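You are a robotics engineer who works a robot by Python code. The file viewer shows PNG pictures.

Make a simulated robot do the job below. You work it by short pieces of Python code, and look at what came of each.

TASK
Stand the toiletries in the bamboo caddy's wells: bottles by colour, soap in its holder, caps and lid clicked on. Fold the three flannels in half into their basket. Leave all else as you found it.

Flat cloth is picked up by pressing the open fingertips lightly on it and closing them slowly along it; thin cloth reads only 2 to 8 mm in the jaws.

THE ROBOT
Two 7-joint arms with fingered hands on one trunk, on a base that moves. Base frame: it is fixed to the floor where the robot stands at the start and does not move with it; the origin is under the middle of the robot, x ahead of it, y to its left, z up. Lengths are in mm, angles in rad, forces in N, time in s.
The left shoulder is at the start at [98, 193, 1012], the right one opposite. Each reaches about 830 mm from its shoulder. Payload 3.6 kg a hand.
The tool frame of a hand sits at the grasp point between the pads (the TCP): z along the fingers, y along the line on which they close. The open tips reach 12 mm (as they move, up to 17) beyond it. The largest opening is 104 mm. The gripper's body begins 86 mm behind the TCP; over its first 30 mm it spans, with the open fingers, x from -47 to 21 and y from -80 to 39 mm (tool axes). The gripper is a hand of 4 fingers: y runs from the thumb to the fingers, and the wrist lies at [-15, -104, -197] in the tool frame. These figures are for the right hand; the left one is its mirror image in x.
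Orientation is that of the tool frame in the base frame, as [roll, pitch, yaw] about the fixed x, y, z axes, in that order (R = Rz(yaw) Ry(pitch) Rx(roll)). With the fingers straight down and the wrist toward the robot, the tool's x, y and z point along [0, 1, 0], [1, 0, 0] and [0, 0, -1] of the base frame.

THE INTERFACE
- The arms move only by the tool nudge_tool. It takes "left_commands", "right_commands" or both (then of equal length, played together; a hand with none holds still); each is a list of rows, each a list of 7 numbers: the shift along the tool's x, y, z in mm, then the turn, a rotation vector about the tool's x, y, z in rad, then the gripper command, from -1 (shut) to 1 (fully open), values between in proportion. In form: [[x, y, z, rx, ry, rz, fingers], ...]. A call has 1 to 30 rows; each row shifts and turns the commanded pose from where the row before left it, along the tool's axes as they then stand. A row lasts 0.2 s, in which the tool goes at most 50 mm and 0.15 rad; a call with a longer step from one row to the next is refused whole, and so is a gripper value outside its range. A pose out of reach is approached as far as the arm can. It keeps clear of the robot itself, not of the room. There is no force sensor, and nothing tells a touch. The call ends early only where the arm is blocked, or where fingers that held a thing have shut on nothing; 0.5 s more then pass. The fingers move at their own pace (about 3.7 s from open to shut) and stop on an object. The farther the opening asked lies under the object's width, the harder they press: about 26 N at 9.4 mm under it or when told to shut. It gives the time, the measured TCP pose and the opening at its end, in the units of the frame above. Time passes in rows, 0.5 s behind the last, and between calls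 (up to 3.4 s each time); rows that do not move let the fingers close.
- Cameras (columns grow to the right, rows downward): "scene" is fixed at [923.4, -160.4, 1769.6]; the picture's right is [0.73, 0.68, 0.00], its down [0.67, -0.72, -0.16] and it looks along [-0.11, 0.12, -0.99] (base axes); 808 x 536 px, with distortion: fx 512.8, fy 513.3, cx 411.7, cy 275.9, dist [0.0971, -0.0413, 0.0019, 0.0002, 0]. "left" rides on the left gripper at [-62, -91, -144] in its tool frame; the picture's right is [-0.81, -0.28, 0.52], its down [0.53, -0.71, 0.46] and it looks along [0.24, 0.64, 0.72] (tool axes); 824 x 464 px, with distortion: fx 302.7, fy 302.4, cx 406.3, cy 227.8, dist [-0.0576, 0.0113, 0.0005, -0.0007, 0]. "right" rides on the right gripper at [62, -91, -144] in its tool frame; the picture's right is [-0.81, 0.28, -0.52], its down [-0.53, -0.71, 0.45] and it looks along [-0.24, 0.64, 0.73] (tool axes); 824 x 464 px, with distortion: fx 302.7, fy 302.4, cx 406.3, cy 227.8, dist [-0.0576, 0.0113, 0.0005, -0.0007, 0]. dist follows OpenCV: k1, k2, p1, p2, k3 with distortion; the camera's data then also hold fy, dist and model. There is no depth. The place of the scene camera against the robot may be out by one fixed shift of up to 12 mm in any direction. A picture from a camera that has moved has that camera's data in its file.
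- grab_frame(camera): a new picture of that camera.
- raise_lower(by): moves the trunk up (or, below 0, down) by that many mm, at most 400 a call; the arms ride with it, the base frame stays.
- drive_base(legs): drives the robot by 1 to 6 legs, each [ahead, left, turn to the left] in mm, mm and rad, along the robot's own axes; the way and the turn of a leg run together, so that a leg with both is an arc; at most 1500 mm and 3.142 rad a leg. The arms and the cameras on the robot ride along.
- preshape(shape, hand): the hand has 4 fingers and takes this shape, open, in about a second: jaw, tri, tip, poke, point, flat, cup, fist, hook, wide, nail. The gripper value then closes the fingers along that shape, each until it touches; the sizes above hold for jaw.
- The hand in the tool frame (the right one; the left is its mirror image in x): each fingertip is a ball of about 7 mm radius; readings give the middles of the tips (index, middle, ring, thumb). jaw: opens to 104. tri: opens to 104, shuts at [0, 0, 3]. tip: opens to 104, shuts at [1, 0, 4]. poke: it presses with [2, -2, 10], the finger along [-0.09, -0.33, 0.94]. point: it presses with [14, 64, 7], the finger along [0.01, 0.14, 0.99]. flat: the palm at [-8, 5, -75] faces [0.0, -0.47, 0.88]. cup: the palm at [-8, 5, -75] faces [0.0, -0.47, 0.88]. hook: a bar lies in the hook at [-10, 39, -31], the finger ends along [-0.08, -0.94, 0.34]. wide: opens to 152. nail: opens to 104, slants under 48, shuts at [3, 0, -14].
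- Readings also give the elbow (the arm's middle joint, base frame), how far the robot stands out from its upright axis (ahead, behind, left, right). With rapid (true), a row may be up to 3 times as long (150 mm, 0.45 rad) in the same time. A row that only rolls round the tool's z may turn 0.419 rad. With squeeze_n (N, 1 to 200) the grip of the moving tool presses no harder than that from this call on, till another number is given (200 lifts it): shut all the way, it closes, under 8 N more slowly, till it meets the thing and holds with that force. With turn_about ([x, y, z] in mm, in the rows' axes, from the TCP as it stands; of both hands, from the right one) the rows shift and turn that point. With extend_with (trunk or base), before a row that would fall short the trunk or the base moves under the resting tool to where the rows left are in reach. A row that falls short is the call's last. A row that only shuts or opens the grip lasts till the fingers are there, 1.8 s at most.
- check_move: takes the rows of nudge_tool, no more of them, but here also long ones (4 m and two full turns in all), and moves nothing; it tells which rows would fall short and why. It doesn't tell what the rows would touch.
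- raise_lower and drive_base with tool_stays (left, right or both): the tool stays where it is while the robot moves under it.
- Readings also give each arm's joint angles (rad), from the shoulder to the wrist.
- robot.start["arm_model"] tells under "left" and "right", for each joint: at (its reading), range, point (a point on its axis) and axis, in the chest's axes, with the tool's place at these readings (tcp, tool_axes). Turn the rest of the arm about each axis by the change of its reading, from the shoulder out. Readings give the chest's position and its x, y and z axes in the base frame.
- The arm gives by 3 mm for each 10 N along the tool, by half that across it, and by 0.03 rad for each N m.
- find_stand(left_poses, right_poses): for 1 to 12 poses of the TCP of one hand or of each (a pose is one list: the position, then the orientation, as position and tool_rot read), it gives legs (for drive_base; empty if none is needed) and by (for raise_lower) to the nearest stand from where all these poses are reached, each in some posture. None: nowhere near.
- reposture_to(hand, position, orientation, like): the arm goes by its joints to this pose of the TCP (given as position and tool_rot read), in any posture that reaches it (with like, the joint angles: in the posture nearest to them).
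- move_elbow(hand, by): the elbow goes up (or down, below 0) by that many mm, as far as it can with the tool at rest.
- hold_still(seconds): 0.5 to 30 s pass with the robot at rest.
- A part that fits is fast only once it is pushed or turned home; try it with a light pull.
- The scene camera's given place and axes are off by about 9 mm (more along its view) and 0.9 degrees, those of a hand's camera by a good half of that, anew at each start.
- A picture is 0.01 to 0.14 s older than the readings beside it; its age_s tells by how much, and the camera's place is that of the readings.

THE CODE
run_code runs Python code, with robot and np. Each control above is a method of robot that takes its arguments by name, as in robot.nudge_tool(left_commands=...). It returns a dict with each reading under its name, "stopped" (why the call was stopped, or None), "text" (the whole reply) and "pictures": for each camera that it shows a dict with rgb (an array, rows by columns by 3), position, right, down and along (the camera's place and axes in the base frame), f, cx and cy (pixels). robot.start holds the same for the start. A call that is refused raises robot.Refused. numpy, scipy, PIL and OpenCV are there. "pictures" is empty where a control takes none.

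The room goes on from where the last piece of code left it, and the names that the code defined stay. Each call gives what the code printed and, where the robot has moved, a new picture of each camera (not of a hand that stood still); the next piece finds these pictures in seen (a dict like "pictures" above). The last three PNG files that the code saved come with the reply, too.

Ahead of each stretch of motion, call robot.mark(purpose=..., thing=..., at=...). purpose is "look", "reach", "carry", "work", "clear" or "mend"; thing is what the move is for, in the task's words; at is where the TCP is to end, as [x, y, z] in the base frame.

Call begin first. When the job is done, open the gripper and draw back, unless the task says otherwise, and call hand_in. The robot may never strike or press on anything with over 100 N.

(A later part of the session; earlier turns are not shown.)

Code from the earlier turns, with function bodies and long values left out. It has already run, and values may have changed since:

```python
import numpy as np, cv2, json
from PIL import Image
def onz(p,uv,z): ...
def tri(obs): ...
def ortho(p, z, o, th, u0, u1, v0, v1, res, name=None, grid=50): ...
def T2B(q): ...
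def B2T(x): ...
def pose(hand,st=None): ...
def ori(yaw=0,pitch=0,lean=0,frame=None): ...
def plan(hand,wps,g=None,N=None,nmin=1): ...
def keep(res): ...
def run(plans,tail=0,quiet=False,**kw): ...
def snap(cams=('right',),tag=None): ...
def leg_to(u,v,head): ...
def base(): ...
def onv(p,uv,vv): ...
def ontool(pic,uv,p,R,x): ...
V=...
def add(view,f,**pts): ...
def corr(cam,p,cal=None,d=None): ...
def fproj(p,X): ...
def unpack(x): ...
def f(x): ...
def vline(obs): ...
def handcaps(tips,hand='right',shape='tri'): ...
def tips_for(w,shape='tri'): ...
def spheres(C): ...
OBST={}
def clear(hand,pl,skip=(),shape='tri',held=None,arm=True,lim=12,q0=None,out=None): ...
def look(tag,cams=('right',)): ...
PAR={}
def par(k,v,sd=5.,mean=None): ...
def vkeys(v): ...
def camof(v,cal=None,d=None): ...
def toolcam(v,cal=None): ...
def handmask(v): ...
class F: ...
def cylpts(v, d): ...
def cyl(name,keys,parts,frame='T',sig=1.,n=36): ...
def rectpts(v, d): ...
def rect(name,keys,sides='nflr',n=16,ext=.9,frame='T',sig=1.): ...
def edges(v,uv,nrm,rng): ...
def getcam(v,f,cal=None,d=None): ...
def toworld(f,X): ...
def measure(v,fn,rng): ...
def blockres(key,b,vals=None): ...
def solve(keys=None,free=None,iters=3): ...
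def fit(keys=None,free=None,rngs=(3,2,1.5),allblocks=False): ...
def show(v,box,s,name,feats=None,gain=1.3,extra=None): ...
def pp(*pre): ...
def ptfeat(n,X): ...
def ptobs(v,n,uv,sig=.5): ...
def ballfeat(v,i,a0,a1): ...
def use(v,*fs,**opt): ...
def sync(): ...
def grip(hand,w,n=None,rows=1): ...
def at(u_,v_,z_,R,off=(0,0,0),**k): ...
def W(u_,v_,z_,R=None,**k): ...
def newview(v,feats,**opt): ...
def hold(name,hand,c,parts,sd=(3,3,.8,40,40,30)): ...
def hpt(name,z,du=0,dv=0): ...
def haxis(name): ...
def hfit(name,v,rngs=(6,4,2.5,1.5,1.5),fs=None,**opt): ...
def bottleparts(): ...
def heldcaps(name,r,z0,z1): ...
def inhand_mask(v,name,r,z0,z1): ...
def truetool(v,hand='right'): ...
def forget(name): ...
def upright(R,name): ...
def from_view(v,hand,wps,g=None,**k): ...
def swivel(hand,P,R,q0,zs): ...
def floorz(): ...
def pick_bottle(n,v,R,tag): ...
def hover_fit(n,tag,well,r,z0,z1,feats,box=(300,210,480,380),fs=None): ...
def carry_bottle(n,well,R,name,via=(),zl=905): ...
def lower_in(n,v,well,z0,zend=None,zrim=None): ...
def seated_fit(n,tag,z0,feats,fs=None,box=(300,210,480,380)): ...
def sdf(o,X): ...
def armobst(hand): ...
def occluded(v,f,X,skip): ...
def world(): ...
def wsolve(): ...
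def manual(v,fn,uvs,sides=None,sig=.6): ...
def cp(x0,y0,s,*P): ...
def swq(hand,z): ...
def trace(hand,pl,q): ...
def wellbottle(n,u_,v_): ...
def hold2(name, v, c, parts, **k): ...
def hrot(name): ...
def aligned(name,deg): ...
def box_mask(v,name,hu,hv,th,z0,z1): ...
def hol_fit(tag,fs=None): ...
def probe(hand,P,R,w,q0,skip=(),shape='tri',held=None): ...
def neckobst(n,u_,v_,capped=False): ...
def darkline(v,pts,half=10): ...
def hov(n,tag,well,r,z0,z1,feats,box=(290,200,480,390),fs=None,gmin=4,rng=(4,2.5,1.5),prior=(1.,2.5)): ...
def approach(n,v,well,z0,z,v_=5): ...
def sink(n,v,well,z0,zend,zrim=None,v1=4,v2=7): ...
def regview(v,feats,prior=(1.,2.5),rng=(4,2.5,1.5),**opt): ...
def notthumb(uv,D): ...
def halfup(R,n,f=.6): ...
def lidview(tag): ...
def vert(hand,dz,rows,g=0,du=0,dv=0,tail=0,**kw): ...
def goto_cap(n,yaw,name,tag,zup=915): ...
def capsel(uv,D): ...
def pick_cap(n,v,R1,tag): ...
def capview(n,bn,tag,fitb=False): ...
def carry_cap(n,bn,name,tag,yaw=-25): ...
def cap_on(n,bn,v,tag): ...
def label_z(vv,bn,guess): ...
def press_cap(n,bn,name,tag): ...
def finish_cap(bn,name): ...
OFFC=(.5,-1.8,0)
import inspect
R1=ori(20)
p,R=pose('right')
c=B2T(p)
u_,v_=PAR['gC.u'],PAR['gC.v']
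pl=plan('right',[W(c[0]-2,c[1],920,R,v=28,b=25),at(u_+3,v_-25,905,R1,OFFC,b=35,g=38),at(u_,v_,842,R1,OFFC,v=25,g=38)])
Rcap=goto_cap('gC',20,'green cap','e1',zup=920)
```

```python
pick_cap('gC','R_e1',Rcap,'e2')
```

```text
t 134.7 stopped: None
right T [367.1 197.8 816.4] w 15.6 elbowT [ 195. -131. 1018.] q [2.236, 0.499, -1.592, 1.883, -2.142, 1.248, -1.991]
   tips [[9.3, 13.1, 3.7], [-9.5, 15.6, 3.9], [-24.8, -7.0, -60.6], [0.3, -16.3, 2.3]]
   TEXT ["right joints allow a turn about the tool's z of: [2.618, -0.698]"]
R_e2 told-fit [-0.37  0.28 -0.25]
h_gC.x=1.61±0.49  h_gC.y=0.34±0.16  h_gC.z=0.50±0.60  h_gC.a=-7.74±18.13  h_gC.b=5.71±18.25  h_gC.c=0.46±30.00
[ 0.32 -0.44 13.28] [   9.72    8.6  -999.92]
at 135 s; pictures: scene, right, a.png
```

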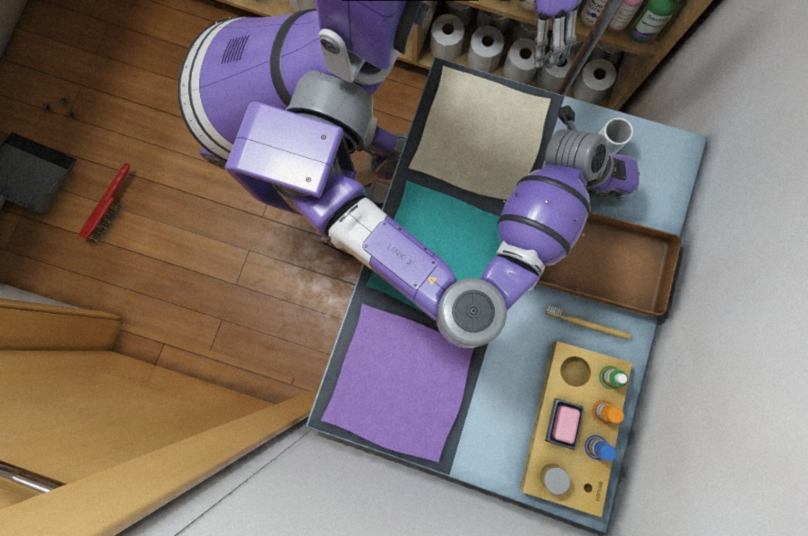

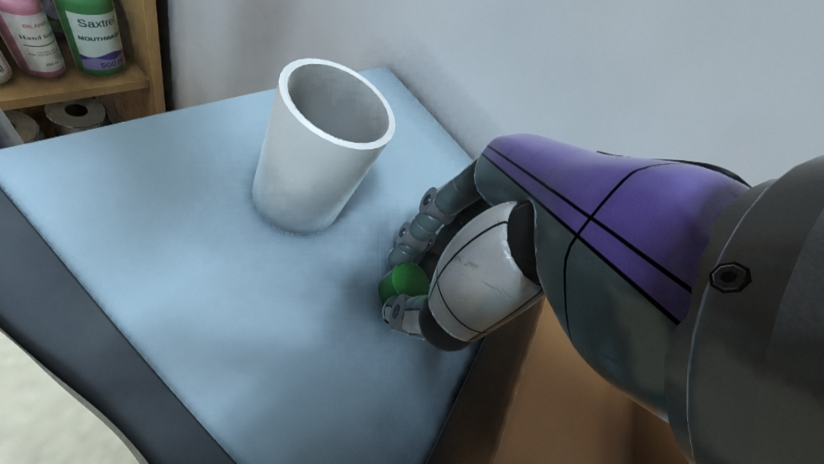

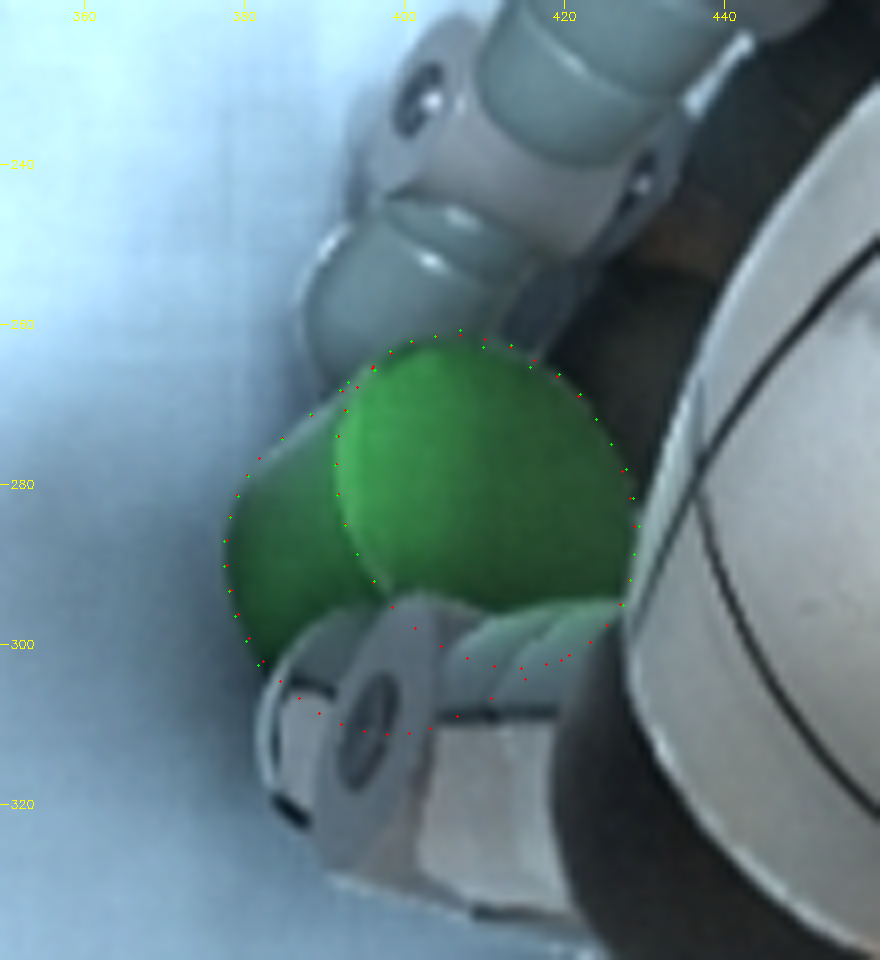

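```python
vv=carry_cap('gC','gB','green cap','e3')
```

```text
clear {'back': (26.8, 15), 'gBn': (4.8, 15)} rows 15 ikerr 0.0 elbow [ 117. -237. 1050.] q [ 2.39  0.92 -1.54  1.47 -2.03  1.39 -2.13]
right rows 16 err [-0.56 -0.14  1.76] [-0.15 -0.07 -0.15]
t 138.1 stopped: None
right T [ 472.7 -138.2  906.8] w 15.6 elbowT [ 117. -237. 1051.] q [2.389, 0.916, -1.541, 1.475, -2.033, 1.389, -2.122]
   tips [[9.1, 12.6, 4.2], [-9.6, 14.2, 3.1], [-25.4, -3.7, -64.8], [0.3, -16.3, 2.3]]
   TEXT ["right joints allow a turn about the tool's z of: [1.396, -0.524]"]
h_gC.x=1.31±0.46  h_gC.y=-0.45±0.14  h_gC.z=0.07±0.59  h_gC.a=2.65±15.59  h_gC.b=13.43±20.30  h_gC.c=-0.16±30.00
R_e3 told-fit [ 0.14 -0.16  0.  ]
cap bottom [ 471.6  -137.78  893.08] axis [  3.18  -6.59 999.97] bottle 473.04 -137.51 in this view 472.9 -137.11
at 138 s; pictures: scene, right, a.png
```

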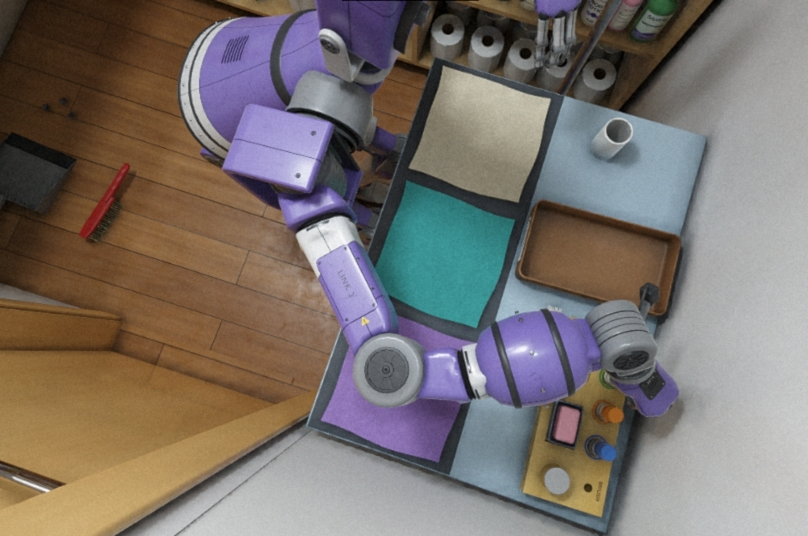

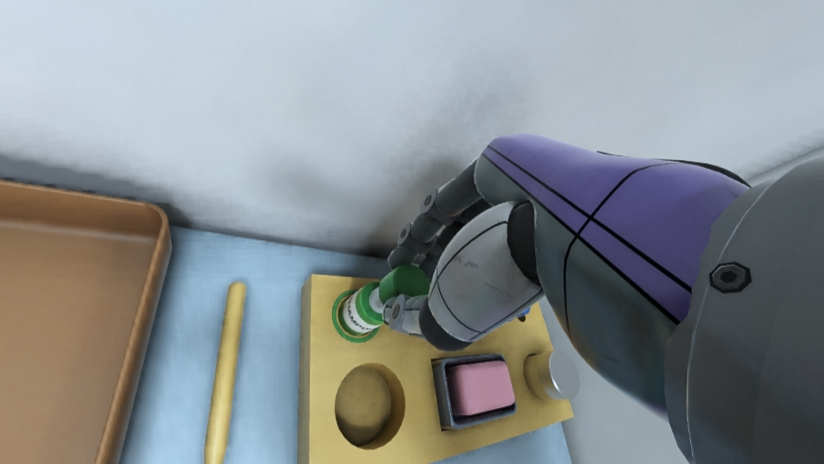

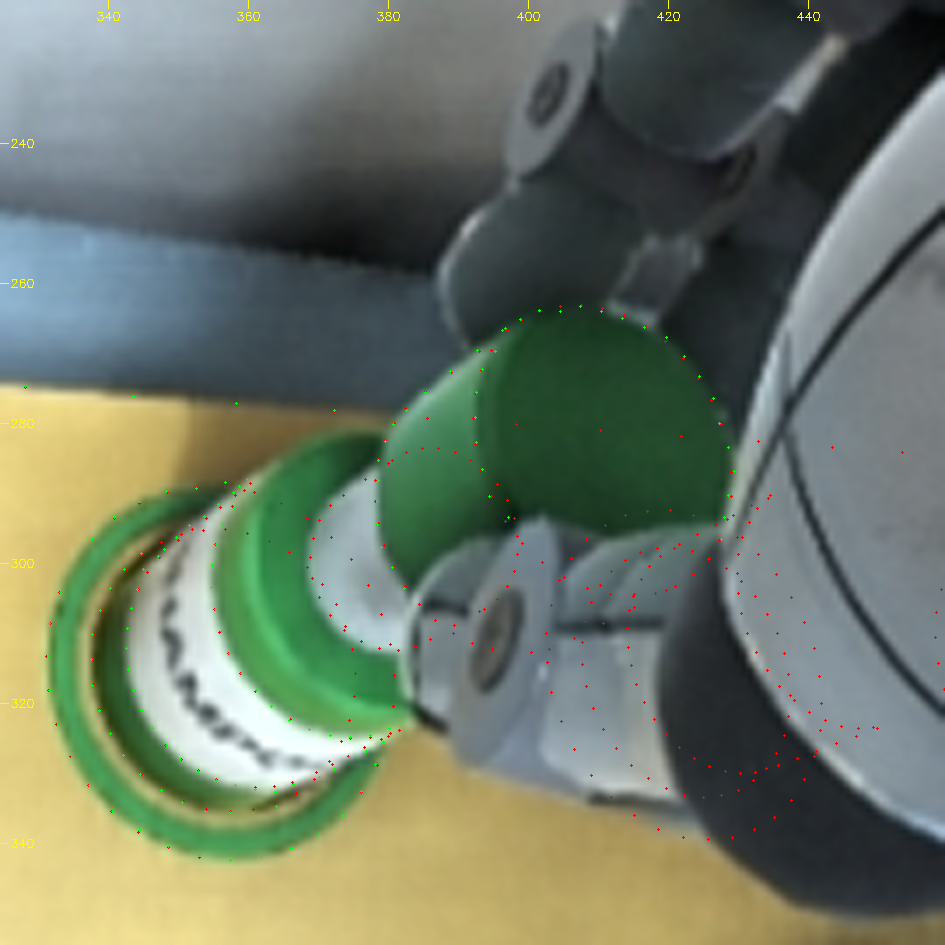

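```python
vv=cap_on('gC','gB',vv,'e4')
```

```text
right rows 5 err [0.27 0.25 0.02] [0.25 0.07 0.04]
t 139.5 stopped: None
right T [ 474.2 -137.4  890.7] w 15.6 elbowT [ 117. -239. 1045.] q [2.36, 0.92, -1.548, 1.484, -2.053, 1.361, -2.103]
   tips [[8.1, 12.8, 3.9], [-9.6, 14.2, 3.1], [-25.4, -3.7, -64.8], [-1.4, -15.4, 2.2]]
   TEXT ["right joints allow a turn about the tool's z of: [1.396, -0.698]"]
h_gC.x=1.62±0.50  h_gC.y=-0.78±0.13  h_gC.z=0.05±0.63  h_gC.a=-3.69±15.27  h_gC.b=17.33±19.44  h_gC.c=-0.09±30.00
R_e4 told-fit [ 0.14 -0.08 -0.01]
cap bottom [ 473.09 -137.62  876.98] axis [  9.37  -3.78 999.95] bottle 473.04 -137.51 in this view 472.89 -137.08
at 139 s; pictures: scene, right, a.png
```

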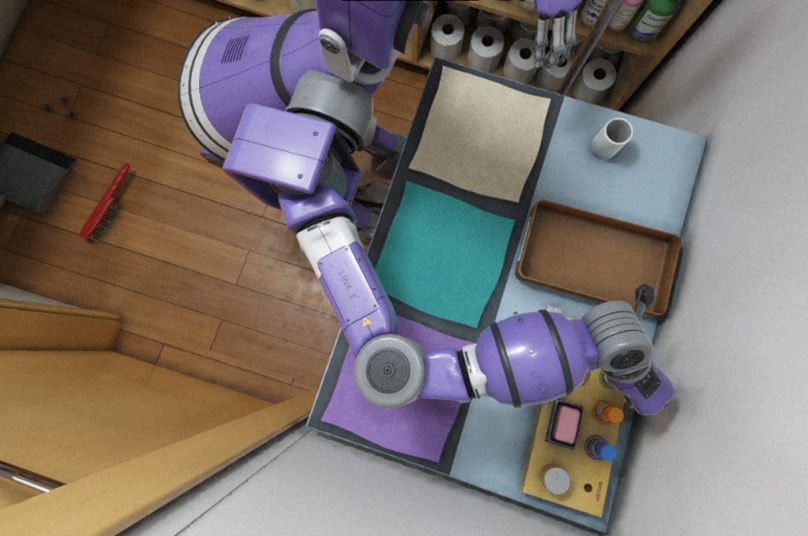

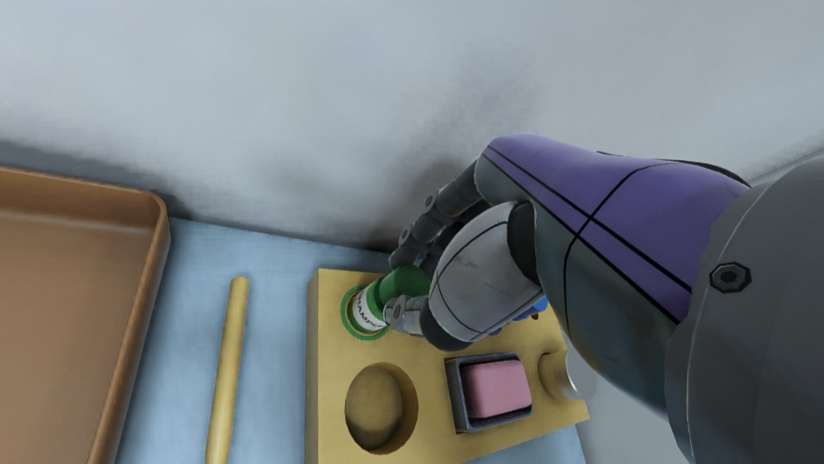

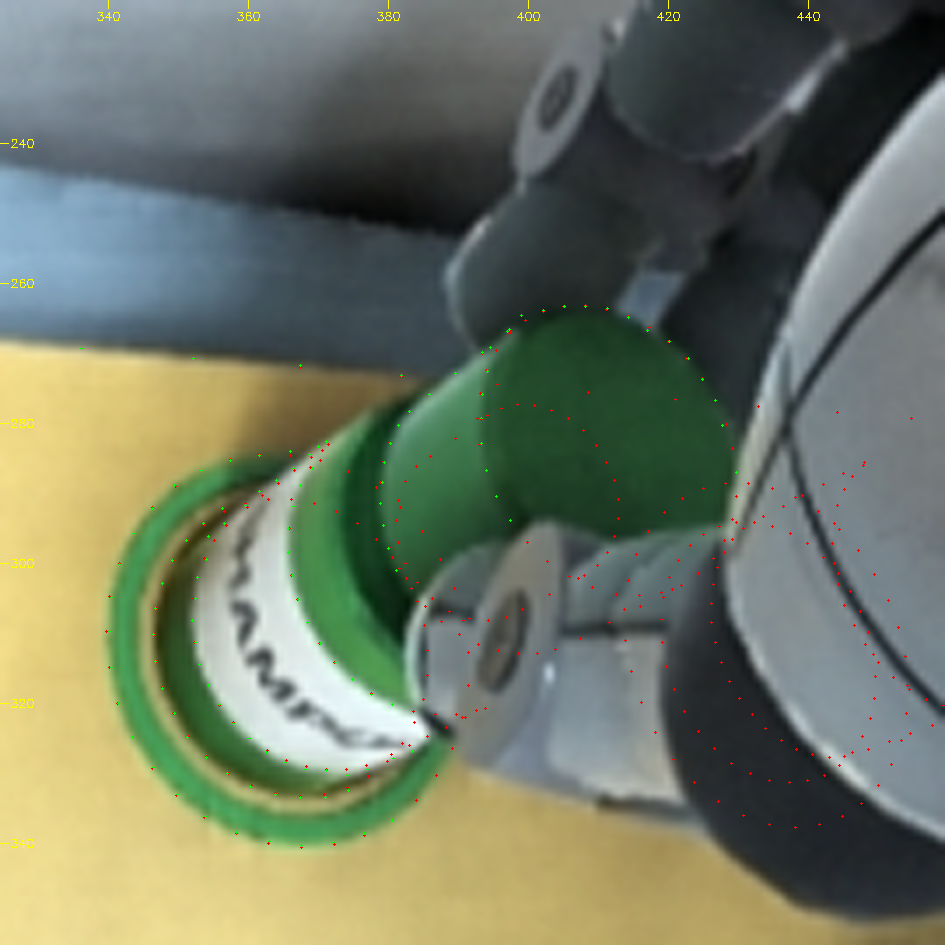

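```python
press_cap('gC','gB','green cap','e5')
```

```text
asked (0, 0, -11.3) went [ 0.93  0.34 -6.1 ] stopped None w 16.0 [[8.1, 12.8, 3.9], [-9.6, 14.2, 3.1], [-25.4, -3.7, -64.8], [-1.4, -15.4, 2.2]]
h_gC.x=2.14±0.51  h_gC.y=-1.10±0.13  h_gC.z=0.21±0.65  h_gC.a=-5.72±15.28  h_gC.b=-5.25±20.24  h_gC.c=0.07±30.00
R_e5p told-fit [ 0.17 -0.34  0.07]
cap bottom [ 474.35 -137.75  870.96] axis [-12.89  13.57 999.82] bottle 473.04 -137.51 in this view 473.04 -137.51
asked (0, 0, 11.5) went [-0.75 -0.2   5.6 ] stopped None w 16.0 [[8.1, 12.8, 3.9], [-9.6, 14.2, 3.1], [-25.4, -3.7, -64.8], [-1.4, -15.4, 2.2]]
h_gC.x=1.62±0.51  h_gC.y=-1.13±0.13  h_gC.z=0.05±0.65  h_gC.a=6.12±14.69  h_gC.b=1.93±19.09  h_gC.c=-0.15±30.00
R_e5q told-fit [ 0.18 -0.17  0.31]
cap bottom [ 473.13 -137.66  876.16] axis [ -8.38  -0.41 999.96] bottle 473.04 -137.51 in this view 473.04 -137.51
label edges risen by (points, lower, upper): [(30, np.float64(3.1), np.float64(-4.7)), (29, np.float64(3.3), np.float64(4.2))]
at 142 s; pictures: scene, b.png, a.png
```

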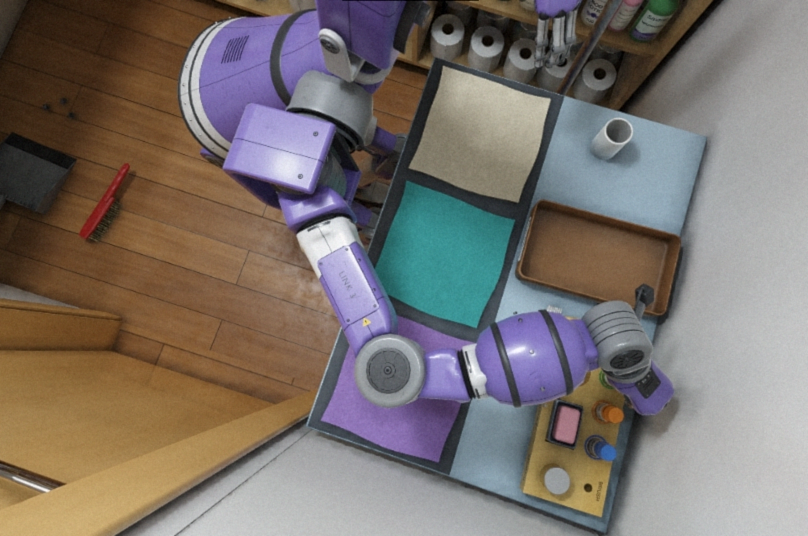

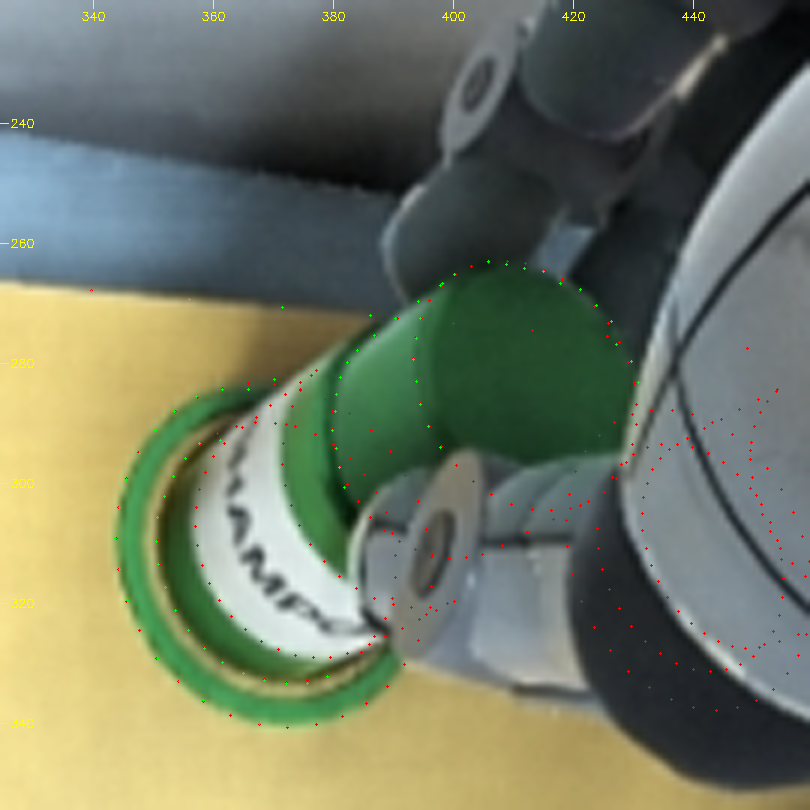

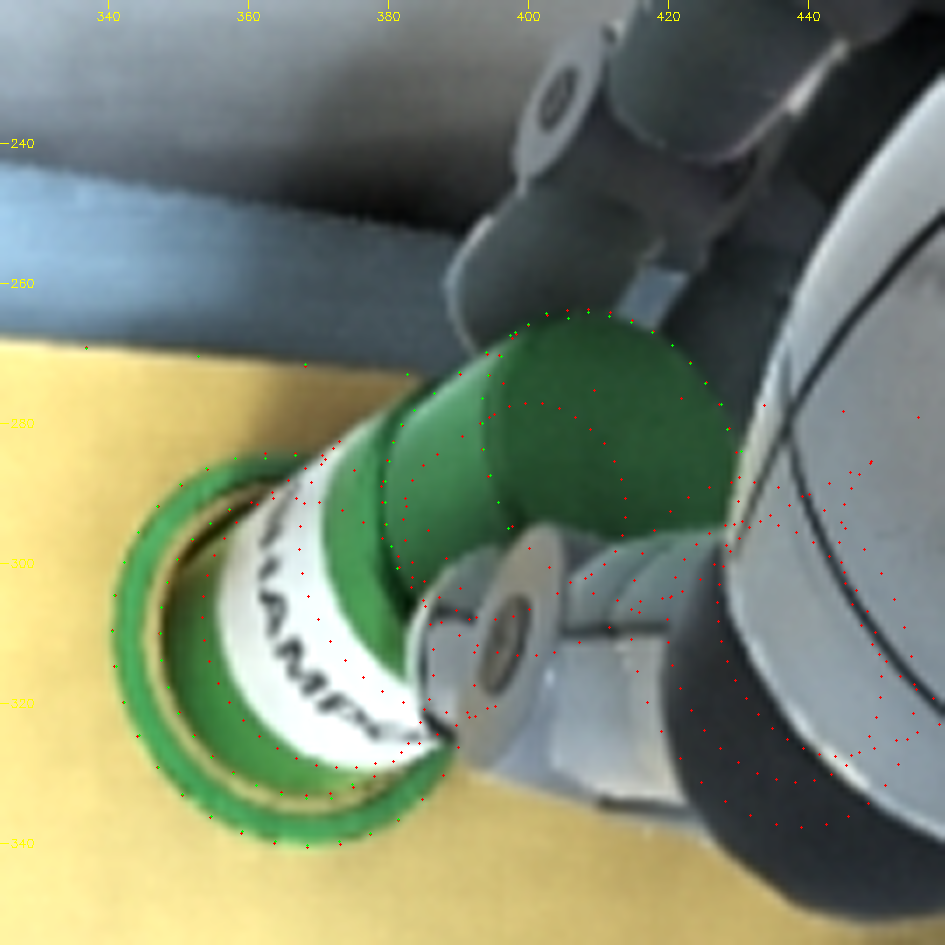

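```python
finish_cap('gB','green cap')
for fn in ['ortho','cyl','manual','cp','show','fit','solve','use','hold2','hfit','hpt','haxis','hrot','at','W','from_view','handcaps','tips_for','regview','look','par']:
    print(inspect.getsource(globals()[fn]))
print(list(V.keys()))
```

```text
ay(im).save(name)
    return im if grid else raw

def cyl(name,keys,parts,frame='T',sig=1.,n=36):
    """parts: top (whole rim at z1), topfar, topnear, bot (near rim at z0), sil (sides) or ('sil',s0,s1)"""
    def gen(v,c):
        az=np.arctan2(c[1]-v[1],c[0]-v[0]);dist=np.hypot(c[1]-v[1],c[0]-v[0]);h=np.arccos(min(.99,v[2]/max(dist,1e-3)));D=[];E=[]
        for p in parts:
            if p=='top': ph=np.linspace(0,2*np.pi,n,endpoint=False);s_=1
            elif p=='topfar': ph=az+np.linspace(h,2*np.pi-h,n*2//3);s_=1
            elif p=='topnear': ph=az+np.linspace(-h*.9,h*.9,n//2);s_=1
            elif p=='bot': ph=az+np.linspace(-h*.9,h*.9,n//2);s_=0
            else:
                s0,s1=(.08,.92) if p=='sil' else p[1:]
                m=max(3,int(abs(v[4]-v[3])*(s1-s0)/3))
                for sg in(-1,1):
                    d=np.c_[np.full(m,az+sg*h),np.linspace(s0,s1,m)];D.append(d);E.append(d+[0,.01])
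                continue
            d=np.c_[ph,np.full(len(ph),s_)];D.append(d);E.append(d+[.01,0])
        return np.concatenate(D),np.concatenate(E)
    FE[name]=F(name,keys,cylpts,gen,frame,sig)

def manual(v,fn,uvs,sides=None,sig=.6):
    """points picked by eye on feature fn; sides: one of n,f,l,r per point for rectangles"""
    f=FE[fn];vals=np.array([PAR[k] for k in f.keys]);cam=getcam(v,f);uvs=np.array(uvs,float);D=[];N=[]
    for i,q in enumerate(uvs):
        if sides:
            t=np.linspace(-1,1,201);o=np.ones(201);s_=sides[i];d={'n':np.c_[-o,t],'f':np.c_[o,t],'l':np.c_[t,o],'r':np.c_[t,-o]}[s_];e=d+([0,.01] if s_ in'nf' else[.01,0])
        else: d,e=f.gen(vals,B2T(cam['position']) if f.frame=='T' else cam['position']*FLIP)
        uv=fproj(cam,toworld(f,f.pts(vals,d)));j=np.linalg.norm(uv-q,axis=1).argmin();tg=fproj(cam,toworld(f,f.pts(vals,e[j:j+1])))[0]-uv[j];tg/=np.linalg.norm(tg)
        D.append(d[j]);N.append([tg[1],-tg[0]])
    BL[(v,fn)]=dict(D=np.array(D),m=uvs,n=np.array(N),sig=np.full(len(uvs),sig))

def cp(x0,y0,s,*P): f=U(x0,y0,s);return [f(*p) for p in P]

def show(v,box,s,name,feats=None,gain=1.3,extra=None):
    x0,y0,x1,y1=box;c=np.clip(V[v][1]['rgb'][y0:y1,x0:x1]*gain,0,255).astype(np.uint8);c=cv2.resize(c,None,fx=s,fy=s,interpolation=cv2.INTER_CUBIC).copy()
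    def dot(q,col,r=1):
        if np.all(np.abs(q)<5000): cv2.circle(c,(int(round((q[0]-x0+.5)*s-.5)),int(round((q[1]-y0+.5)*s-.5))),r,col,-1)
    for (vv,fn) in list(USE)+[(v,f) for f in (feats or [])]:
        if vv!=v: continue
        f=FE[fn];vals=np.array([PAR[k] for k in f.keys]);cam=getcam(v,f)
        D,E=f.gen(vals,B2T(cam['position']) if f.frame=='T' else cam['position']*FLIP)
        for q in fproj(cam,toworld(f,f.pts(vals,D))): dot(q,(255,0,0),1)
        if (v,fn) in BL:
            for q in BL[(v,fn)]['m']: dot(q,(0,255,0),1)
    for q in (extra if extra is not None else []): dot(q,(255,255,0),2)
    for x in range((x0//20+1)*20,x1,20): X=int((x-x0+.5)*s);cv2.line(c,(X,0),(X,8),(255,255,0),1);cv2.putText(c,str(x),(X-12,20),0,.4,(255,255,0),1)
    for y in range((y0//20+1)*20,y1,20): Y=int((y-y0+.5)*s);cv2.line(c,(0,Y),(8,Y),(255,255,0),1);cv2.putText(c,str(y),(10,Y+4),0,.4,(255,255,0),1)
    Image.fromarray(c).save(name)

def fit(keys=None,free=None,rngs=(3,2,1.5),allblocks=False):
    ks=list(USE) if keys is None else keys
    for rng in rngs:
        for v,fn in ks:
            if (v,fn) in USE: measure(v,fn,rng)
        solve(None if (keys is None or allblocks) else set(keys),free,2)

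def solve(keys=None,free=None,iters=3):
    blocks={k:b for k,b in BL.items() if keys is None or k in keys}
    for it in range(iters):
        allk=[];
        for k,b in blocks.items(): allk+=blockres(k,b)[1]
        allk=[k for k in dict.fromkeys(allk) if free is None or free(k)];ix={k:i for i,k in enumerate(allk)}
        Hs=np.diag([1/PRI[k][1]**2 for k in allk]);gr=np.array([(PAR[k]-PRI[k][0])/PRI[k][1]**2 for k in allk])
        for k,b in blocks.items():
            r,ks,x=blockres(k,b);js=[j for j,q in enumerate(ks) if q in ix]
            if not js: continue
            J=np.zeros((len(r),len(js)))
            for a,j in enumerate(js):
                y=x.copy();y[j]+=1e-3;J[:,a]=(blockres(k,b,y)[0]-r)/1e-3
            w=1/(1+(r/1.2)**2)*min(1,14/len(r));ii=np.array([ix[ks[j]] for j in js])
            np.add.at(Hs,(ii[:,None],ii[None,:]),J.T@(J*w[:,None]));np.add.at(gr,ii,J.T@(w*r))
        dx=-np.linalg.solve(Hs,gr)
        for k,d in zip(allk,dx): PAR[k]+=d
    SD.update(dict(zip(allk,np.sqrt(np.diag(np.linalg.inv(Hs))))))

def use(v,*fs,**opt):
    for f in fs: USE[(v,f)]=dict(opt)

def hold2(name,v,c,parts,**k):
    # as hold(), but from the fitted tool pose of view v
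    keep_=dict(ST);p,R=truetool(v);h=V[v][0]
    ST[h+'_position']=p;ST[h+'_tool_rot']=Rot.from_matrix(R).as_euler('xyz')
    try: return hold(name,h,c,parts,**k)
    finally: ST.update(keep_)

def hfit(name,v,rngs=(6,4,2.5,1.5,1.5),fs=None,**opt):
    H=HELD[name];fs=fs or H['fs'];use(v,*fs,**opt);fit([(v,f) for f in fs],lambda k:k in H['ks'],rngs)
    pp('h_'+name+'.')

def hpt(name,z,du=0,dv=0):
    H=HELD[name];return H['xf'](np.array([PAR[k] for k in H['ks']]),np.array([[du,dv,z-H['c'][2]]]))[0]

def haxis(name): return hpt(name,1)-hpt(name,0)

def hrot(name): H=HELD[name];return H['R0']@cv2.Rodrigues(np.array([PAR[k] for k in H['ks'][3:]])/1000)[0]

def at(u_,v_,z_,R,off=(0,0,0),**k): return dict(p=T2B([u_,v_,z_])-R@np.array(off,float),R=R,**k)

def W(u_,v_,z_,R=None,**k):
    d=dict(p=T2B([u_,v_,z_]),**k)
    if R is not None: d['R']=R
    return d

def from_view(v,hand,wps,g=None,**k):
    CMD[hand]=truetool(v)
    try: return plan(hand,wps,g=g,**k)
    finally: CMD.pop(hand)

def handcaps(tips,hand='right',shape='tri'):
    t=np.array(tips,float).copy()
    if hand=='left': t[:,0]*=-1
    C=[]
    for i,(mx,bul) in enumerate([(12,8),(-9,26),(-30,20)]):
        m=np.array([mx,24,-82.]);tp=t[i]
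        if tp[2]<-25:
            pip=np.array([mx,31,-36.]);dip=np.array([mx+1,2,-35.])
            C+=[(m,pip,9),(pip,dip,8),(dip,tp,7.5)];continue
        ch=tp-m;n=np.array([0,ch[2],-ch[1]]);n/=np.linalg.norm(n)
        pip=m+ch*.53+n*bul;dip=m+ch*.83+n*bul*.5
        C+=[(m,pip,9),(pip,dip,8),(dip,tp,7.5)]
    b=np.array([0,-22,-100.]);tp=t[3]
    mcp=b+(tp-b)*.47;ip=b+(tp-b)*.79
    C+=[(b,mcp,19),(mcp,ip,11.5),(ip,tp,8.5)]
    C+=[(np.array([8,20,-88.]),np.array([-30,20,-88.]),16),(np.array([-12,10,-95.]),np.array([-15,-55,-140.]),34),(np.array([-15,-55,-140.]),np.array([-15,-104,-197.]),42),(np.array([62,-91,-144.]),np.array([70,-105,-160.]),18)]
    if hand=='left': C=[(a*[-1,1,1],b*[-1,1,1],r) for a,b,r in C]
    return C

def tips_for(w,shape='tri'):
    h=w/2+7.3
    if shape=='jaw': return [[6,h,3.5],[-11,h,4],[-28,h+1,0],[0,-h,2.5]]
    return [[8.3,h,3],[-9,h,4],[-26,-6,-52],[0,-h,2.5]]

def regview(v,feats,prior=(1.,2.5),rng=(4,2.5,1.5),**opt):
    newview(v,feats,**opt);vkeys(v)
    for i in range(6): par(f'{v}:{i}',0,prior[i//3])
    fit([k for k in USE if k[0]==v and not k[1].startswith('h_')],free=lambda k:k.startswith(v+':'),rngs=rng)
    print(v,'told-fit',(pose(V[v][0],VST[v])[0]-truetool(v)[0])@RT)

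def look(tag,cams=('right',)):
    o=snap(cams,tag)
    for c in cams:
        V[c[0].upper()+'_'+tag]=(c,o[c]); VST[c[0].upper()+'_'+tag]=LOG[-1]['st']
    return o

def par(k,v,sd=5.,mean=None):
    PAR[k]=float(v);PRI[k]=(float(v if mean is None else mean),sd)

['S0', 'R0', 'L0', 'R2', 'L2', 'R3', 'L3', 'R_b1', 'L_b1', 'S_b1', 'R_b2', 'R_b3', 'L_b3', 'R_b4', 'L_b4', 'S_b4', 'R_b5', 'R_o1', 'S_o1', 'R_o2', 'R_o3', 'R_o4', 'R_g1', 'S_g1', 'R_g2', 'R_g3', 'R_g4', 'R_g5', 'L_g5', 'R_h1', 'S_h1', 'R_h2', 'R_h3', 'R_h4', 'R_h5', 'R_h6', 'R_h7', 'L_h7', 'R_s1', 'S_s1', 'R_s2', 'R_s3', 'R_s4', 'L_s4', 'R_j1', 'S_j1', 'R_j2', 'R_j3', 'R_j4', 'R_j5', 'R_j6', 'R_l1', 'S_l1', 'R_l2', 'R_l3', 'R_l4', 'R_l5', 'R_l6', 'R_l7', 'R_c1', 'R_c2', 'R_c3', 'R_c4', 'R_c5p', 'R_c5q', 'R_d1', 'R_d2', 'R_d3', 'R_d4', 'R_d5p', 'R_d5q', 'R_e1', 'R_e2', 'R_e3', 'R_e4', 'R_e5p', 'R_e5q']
at 145 s; pictures: scene, right
```

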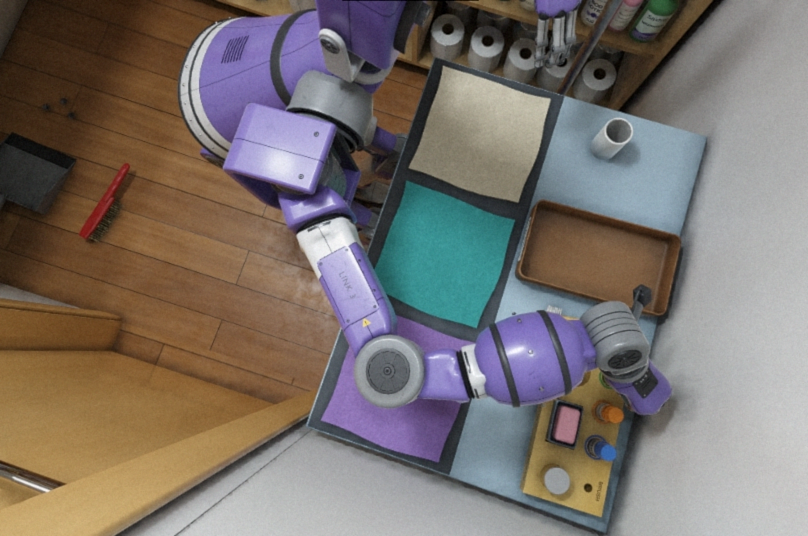

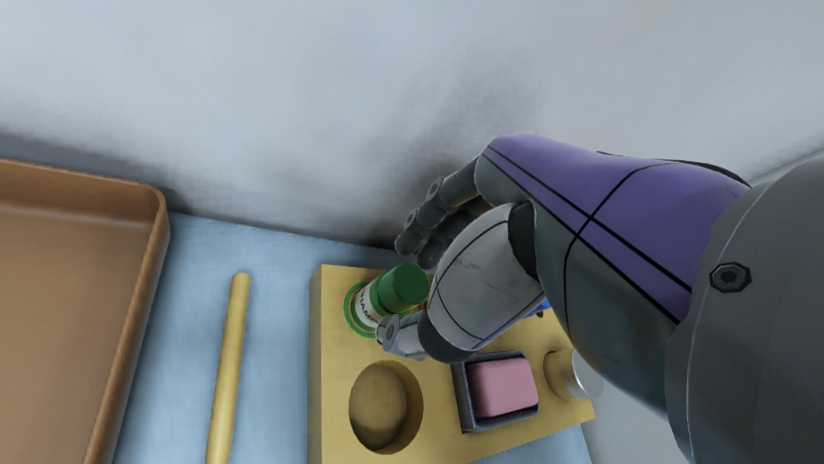

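```python
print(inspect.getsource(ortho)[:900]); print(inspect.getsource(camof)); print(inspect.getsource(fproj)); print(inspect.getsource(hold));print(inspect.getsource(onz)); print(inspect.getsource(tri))
def sample_plane(v,z,u0,u1,v0,v1,res):
    cam=camof(v);us=np.arange(u0,u1,1/res);vs=np.arange(v1,v0,-1/res)
    Ug,Vg=np.meshgrid(us,vs);X=np.stack([Ug.ravel(),Vg.ravel(),np.full(Ug.size,z)],1)
    uv=fproj(cam,T2B(X)).astype(np.float32).reshape(*Ug.shape,2)
    return cv2.remap(V[v][1]['rgb'],uv[...,0],uv[...,1],cv2.INTER_CUBIC)
ims=[]
for v in ['R_b1','R_b2','R_h1','R_h2','R_g3','R_o3','R_s3','R_d3','R_e4','S0']:
    im=sample_plane(v,808,325,515,-68,-42,7).copy()
    for u_ in range(330,515,10): x=int((u_-325)*7);cv2.line(im,(x,0),(x,6),(255,0,0),1);cv2.putText(im,str(u_),(x-12,18),0,.35,(255,0,0),1)
    for v_ in(-50,-55,-60): y=int((-42-v_)*7);cv2.line(im,(0,y),(12,y),(255,0,0),1)
    cv2.putText(im,v+str(B2T(camof(v)['position']).round()),(20,175),0,.4,(0,0,0),1);ims.append(im)
Image.fromarray(np.concatenate(ims[:5])).save('a.png');Image.fromarray(np.concatenate(ims[5:])).save('b.png')
```

```text
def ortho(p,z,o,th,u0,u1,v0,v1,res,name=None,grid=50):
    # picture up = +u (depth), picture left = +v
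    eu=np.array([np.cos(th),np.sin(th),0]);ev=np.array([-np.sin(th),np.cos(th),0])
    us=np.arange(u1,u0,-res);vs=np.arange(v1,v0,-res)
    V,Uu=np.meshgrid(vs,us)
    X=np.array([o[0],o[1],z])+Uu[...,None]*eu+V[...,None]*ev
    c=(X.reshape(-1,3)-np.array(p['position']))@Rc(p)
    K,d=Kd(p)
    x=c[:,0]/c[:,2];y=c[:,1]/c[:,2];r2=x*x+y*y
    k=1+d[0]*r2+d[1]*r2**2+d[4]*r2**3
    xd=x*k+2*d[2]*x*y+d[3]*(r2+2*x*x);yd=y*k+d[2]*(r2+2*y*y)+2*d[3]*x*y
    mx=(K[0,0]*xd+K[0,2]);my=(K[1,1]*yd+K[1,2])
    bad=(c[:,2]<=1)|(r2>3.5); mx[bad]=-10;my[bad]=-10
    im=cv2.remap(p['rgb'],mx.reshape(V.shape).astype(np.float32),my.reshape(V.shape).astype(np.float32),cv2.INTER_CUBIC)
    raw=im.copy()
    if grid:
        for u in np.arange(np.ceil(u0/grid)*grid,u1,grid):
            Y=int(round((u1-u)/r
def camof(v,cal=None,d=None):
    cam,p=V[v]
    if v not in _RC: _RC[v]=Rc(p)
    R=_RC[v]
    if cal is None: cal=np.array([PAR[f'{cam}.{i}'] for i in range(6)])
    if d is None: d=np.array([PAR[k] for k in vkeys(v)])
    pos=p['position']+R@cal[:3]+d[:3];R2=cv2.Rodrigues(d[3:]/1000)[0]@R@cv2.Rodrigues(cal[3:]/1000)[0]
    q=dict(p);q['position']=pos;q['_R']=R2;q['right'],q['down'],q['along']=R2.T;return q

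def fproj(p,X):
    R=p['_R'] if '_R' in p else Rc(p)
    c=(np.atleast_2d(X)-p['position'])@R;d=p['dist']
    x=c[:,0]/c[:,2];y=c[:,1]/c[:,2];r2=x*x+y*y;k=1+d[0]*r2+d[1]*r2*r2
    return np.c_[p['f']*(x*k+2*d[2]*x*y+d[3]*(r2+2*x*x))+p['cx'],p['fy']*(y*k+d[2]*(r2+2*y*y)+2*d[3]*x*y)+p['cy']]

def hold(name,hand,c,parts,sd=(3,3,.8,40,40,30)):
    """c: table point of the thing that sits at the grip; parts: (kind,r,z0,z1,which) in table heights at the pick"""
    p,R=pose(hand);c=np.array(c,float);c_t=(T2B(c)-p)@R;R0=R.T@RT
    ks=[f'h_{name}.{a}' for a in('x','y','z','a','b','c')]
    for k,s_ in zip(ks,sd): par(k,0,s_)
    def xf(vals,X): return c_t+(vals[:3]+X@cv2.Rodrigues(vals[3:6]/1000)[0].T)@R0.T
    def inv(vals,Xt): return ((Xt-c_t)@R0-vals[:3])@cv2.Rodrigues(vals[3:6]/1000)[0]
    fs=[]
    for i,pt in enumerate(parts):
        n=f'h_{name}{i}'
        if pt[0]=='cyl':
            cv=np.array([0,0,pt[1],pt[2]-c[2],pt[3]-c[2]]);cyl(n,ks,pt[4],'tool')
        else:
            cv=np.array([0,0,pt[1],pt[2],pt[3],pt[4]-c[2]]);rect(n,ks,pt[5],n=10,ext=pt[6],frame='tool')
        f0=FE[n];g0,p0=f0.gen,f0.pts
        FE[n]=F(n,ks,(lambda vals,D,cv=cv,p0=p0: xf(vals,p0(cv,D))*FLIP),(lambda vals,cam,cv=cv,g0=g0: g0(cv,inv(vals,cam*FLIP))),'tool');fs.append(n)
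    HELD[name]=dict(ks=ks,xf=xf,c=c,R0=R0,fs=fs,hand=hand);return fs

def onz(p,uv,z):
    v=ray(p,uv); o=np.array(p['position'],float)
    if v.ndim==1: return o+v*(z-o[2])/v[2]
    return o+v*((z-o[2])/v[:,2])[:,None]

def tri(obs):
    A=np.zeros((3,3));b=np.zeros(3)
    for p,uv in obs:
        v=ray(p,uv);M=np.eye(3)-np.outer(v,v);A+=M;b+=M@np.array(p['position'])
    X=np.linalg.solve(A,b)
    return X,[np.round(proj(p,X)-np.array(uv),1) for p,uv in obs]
at 145 s; pictures: a.png, b.png
```

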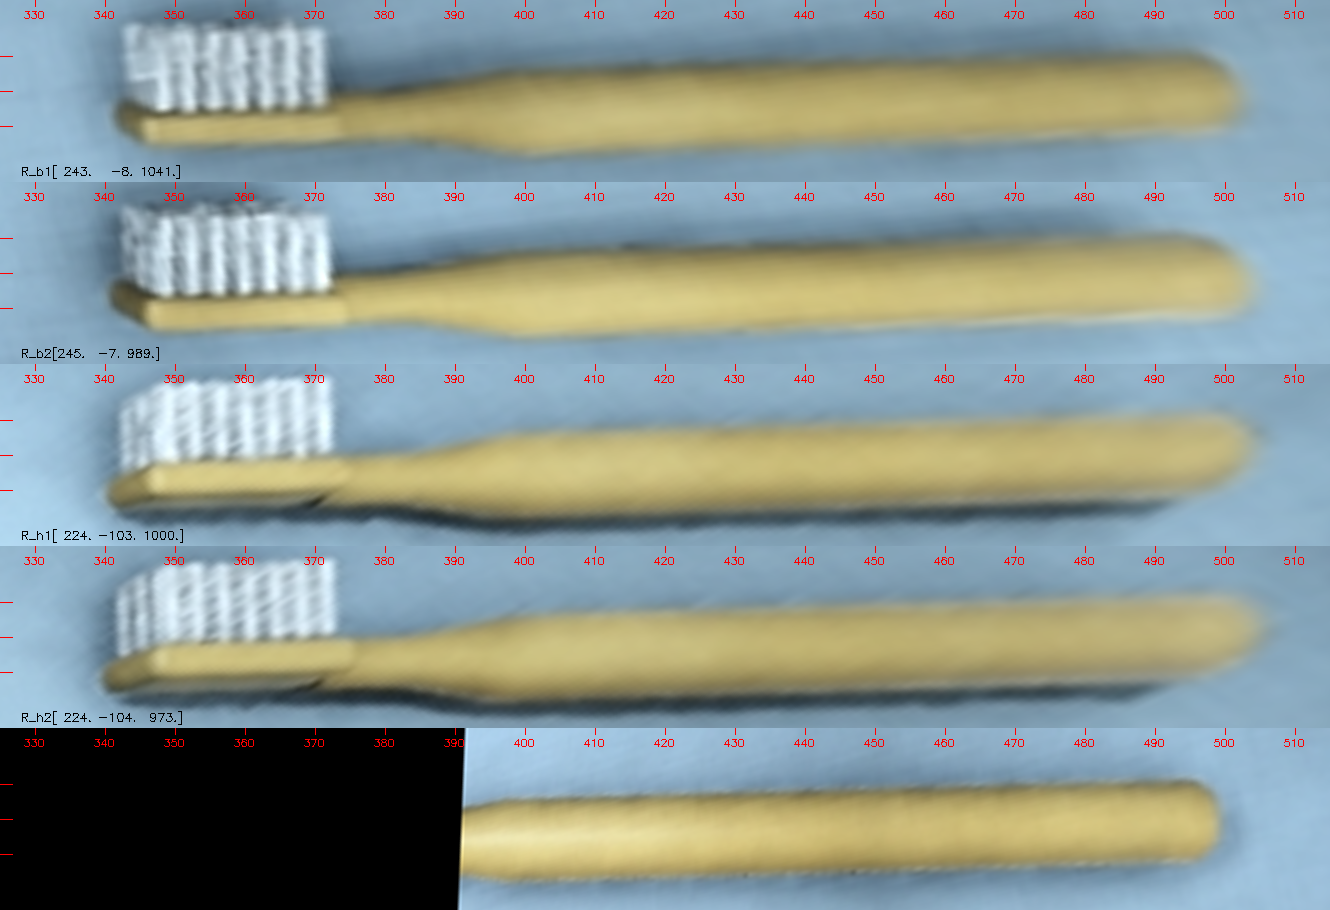

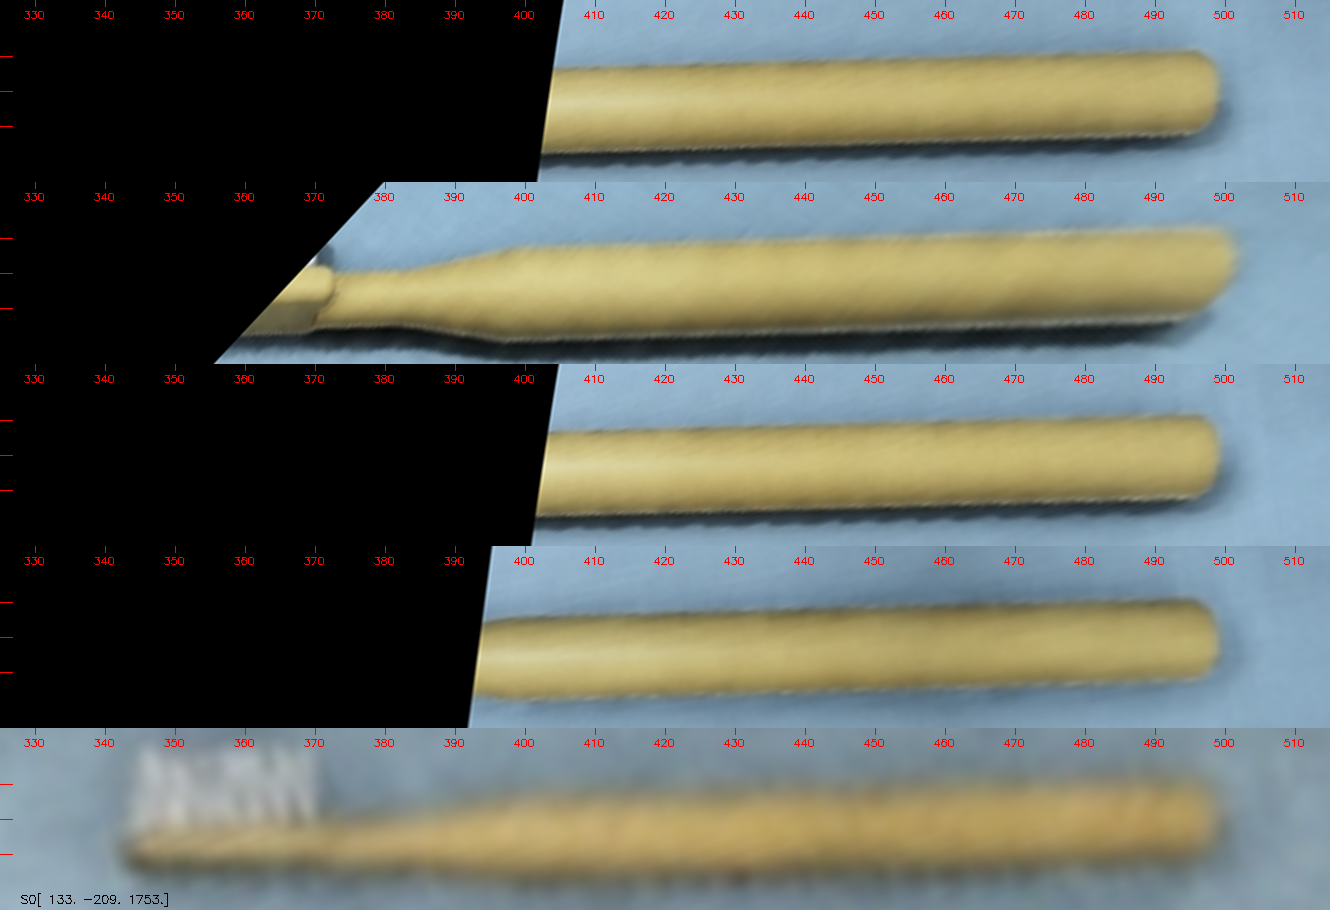

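```python
for j in robot.start['arm_model']['right']['joints'] if isinstance(robot.start['arm_model']['right'],dict) and 'joints' in robot.start['arm_model']['right'] else [robot.start['arm_model']['right']]: print(j)
for k,o in OBST.items(): print(k,o if k!='lefthand' else '...')
pp('wbr')
```

```text
{'at': [2.22913, 1.06221, -1.06675, 2.3527, -1.83207, 1.7291, -1.94657], 'range': [[-1.15192, 2.96706], [-0.40143, 2.56563], [-2.56563, 2.56563], [0.03491, 2.51327], [-2.86234, 2.86234], [-2.00713, 2.00713], [-3.00197, 3.00197]], 'point': [[20.0, -124.6, 0.0], [20.0, -192.6, 0.0], [56.1, -274.4, 27.9], [149.2, -452.7, 117.7], [158.7, -377.4, 177.6], [148.6, -197.6, 254.6], [201.6, -197.7, 239.8]], 'axis': [[0.0, -1.0, 0.0], [0.6118, 0.0, -0.791], [0.3852, -0.8734, 0.2979], [-0.8694, -0.2352, 0.4345], [-0.0518, 0.918, 0.3932], [-0.25, 0.3693, -0.8951], [0.9629, -0.0018, -0.2697]], 'slides': [False, False, False, False, False, False, False], 'tcp': [351.3, -182.9, 161.2], 'tool_axes': [[0.0023, 1.0, 0.0018], [0.7949, -0.003, 0.6067], [0.6067, 0.0, -0.7949]]}
back ('box', 647, 0, 100, 2000, 0, 0, 3000)
rwall ('box', 450, -501, 550, 100, 0, 0, 3000)
table ('box', 267, -15, 272, 371, 0, 780, np.float64(803.736995555742))
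mop ('cyl', 275, 455, 16, 0, 2000)
shelf ('box', 0, 865, 2000, 100, 0, 0, 3000)
cup ('cyl', 358, 278.4, 25, 803, 878)
basket ('box', np.float64(397.1909684613588), np.float64(60.842305729595395), np.float64(130.86742659838126), np.float64(74.65610674436479), np.float64(2.1126423051140666), 803, np.float64(844.6696809022743))
caddy ('box', np.float64(440.05968761451305), np.float64(-233.05690130574263), 66, 130, np.float64(2.349901746595491), np.float64(803.736995555742), np.float64(834.3852881072867))
brush ('box', 420, -56, 80, 8, 0, 805, 818)
frame ('box', -65, -488, 36, 100, 0, 0, 3000)
bB ('cyl', np.float64(478.03408363623004), np.float64(-256.87093526028127), 13.8, 812, 871.5)
lefthand ...
oB ('cyl', np.float64(475.4896249656867), np.float64(-197.56266505665468), 13.8, 812, 871.5)
gB ('cyl', np.float64(473.03673132658514), np.float64(-137.50783785625634), 13.8, 812, 871.5)
holder ('box', 417.2, -237.4, 24, 36, 2.3, 812, 844.5)
bBn ('cyl', np.float64(478.03408363623004), np.float64(-256.87093526028127), 12.2, 812, 890)
oBn ('cyl', np.float64(475.4896249656867), np.float64(-197.56266505665468), 12.2, 812, 890)
gBn ('cyl', np.float64(473.03673132658514), np.float64(-137.50783785625634), 12.2, 812, 890)
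soap ('box', 417, -237.4, 16.5, 27, 2.3, 834, 855)
jar ('cyl', 421, -326.5, 21, 812, 862)
wbr.u=480.34±0.39  wbr.v=-323.65±0.42  wbr.r=6.71±0.13
at 145 s; pictures: none, as the robot has not moved
```

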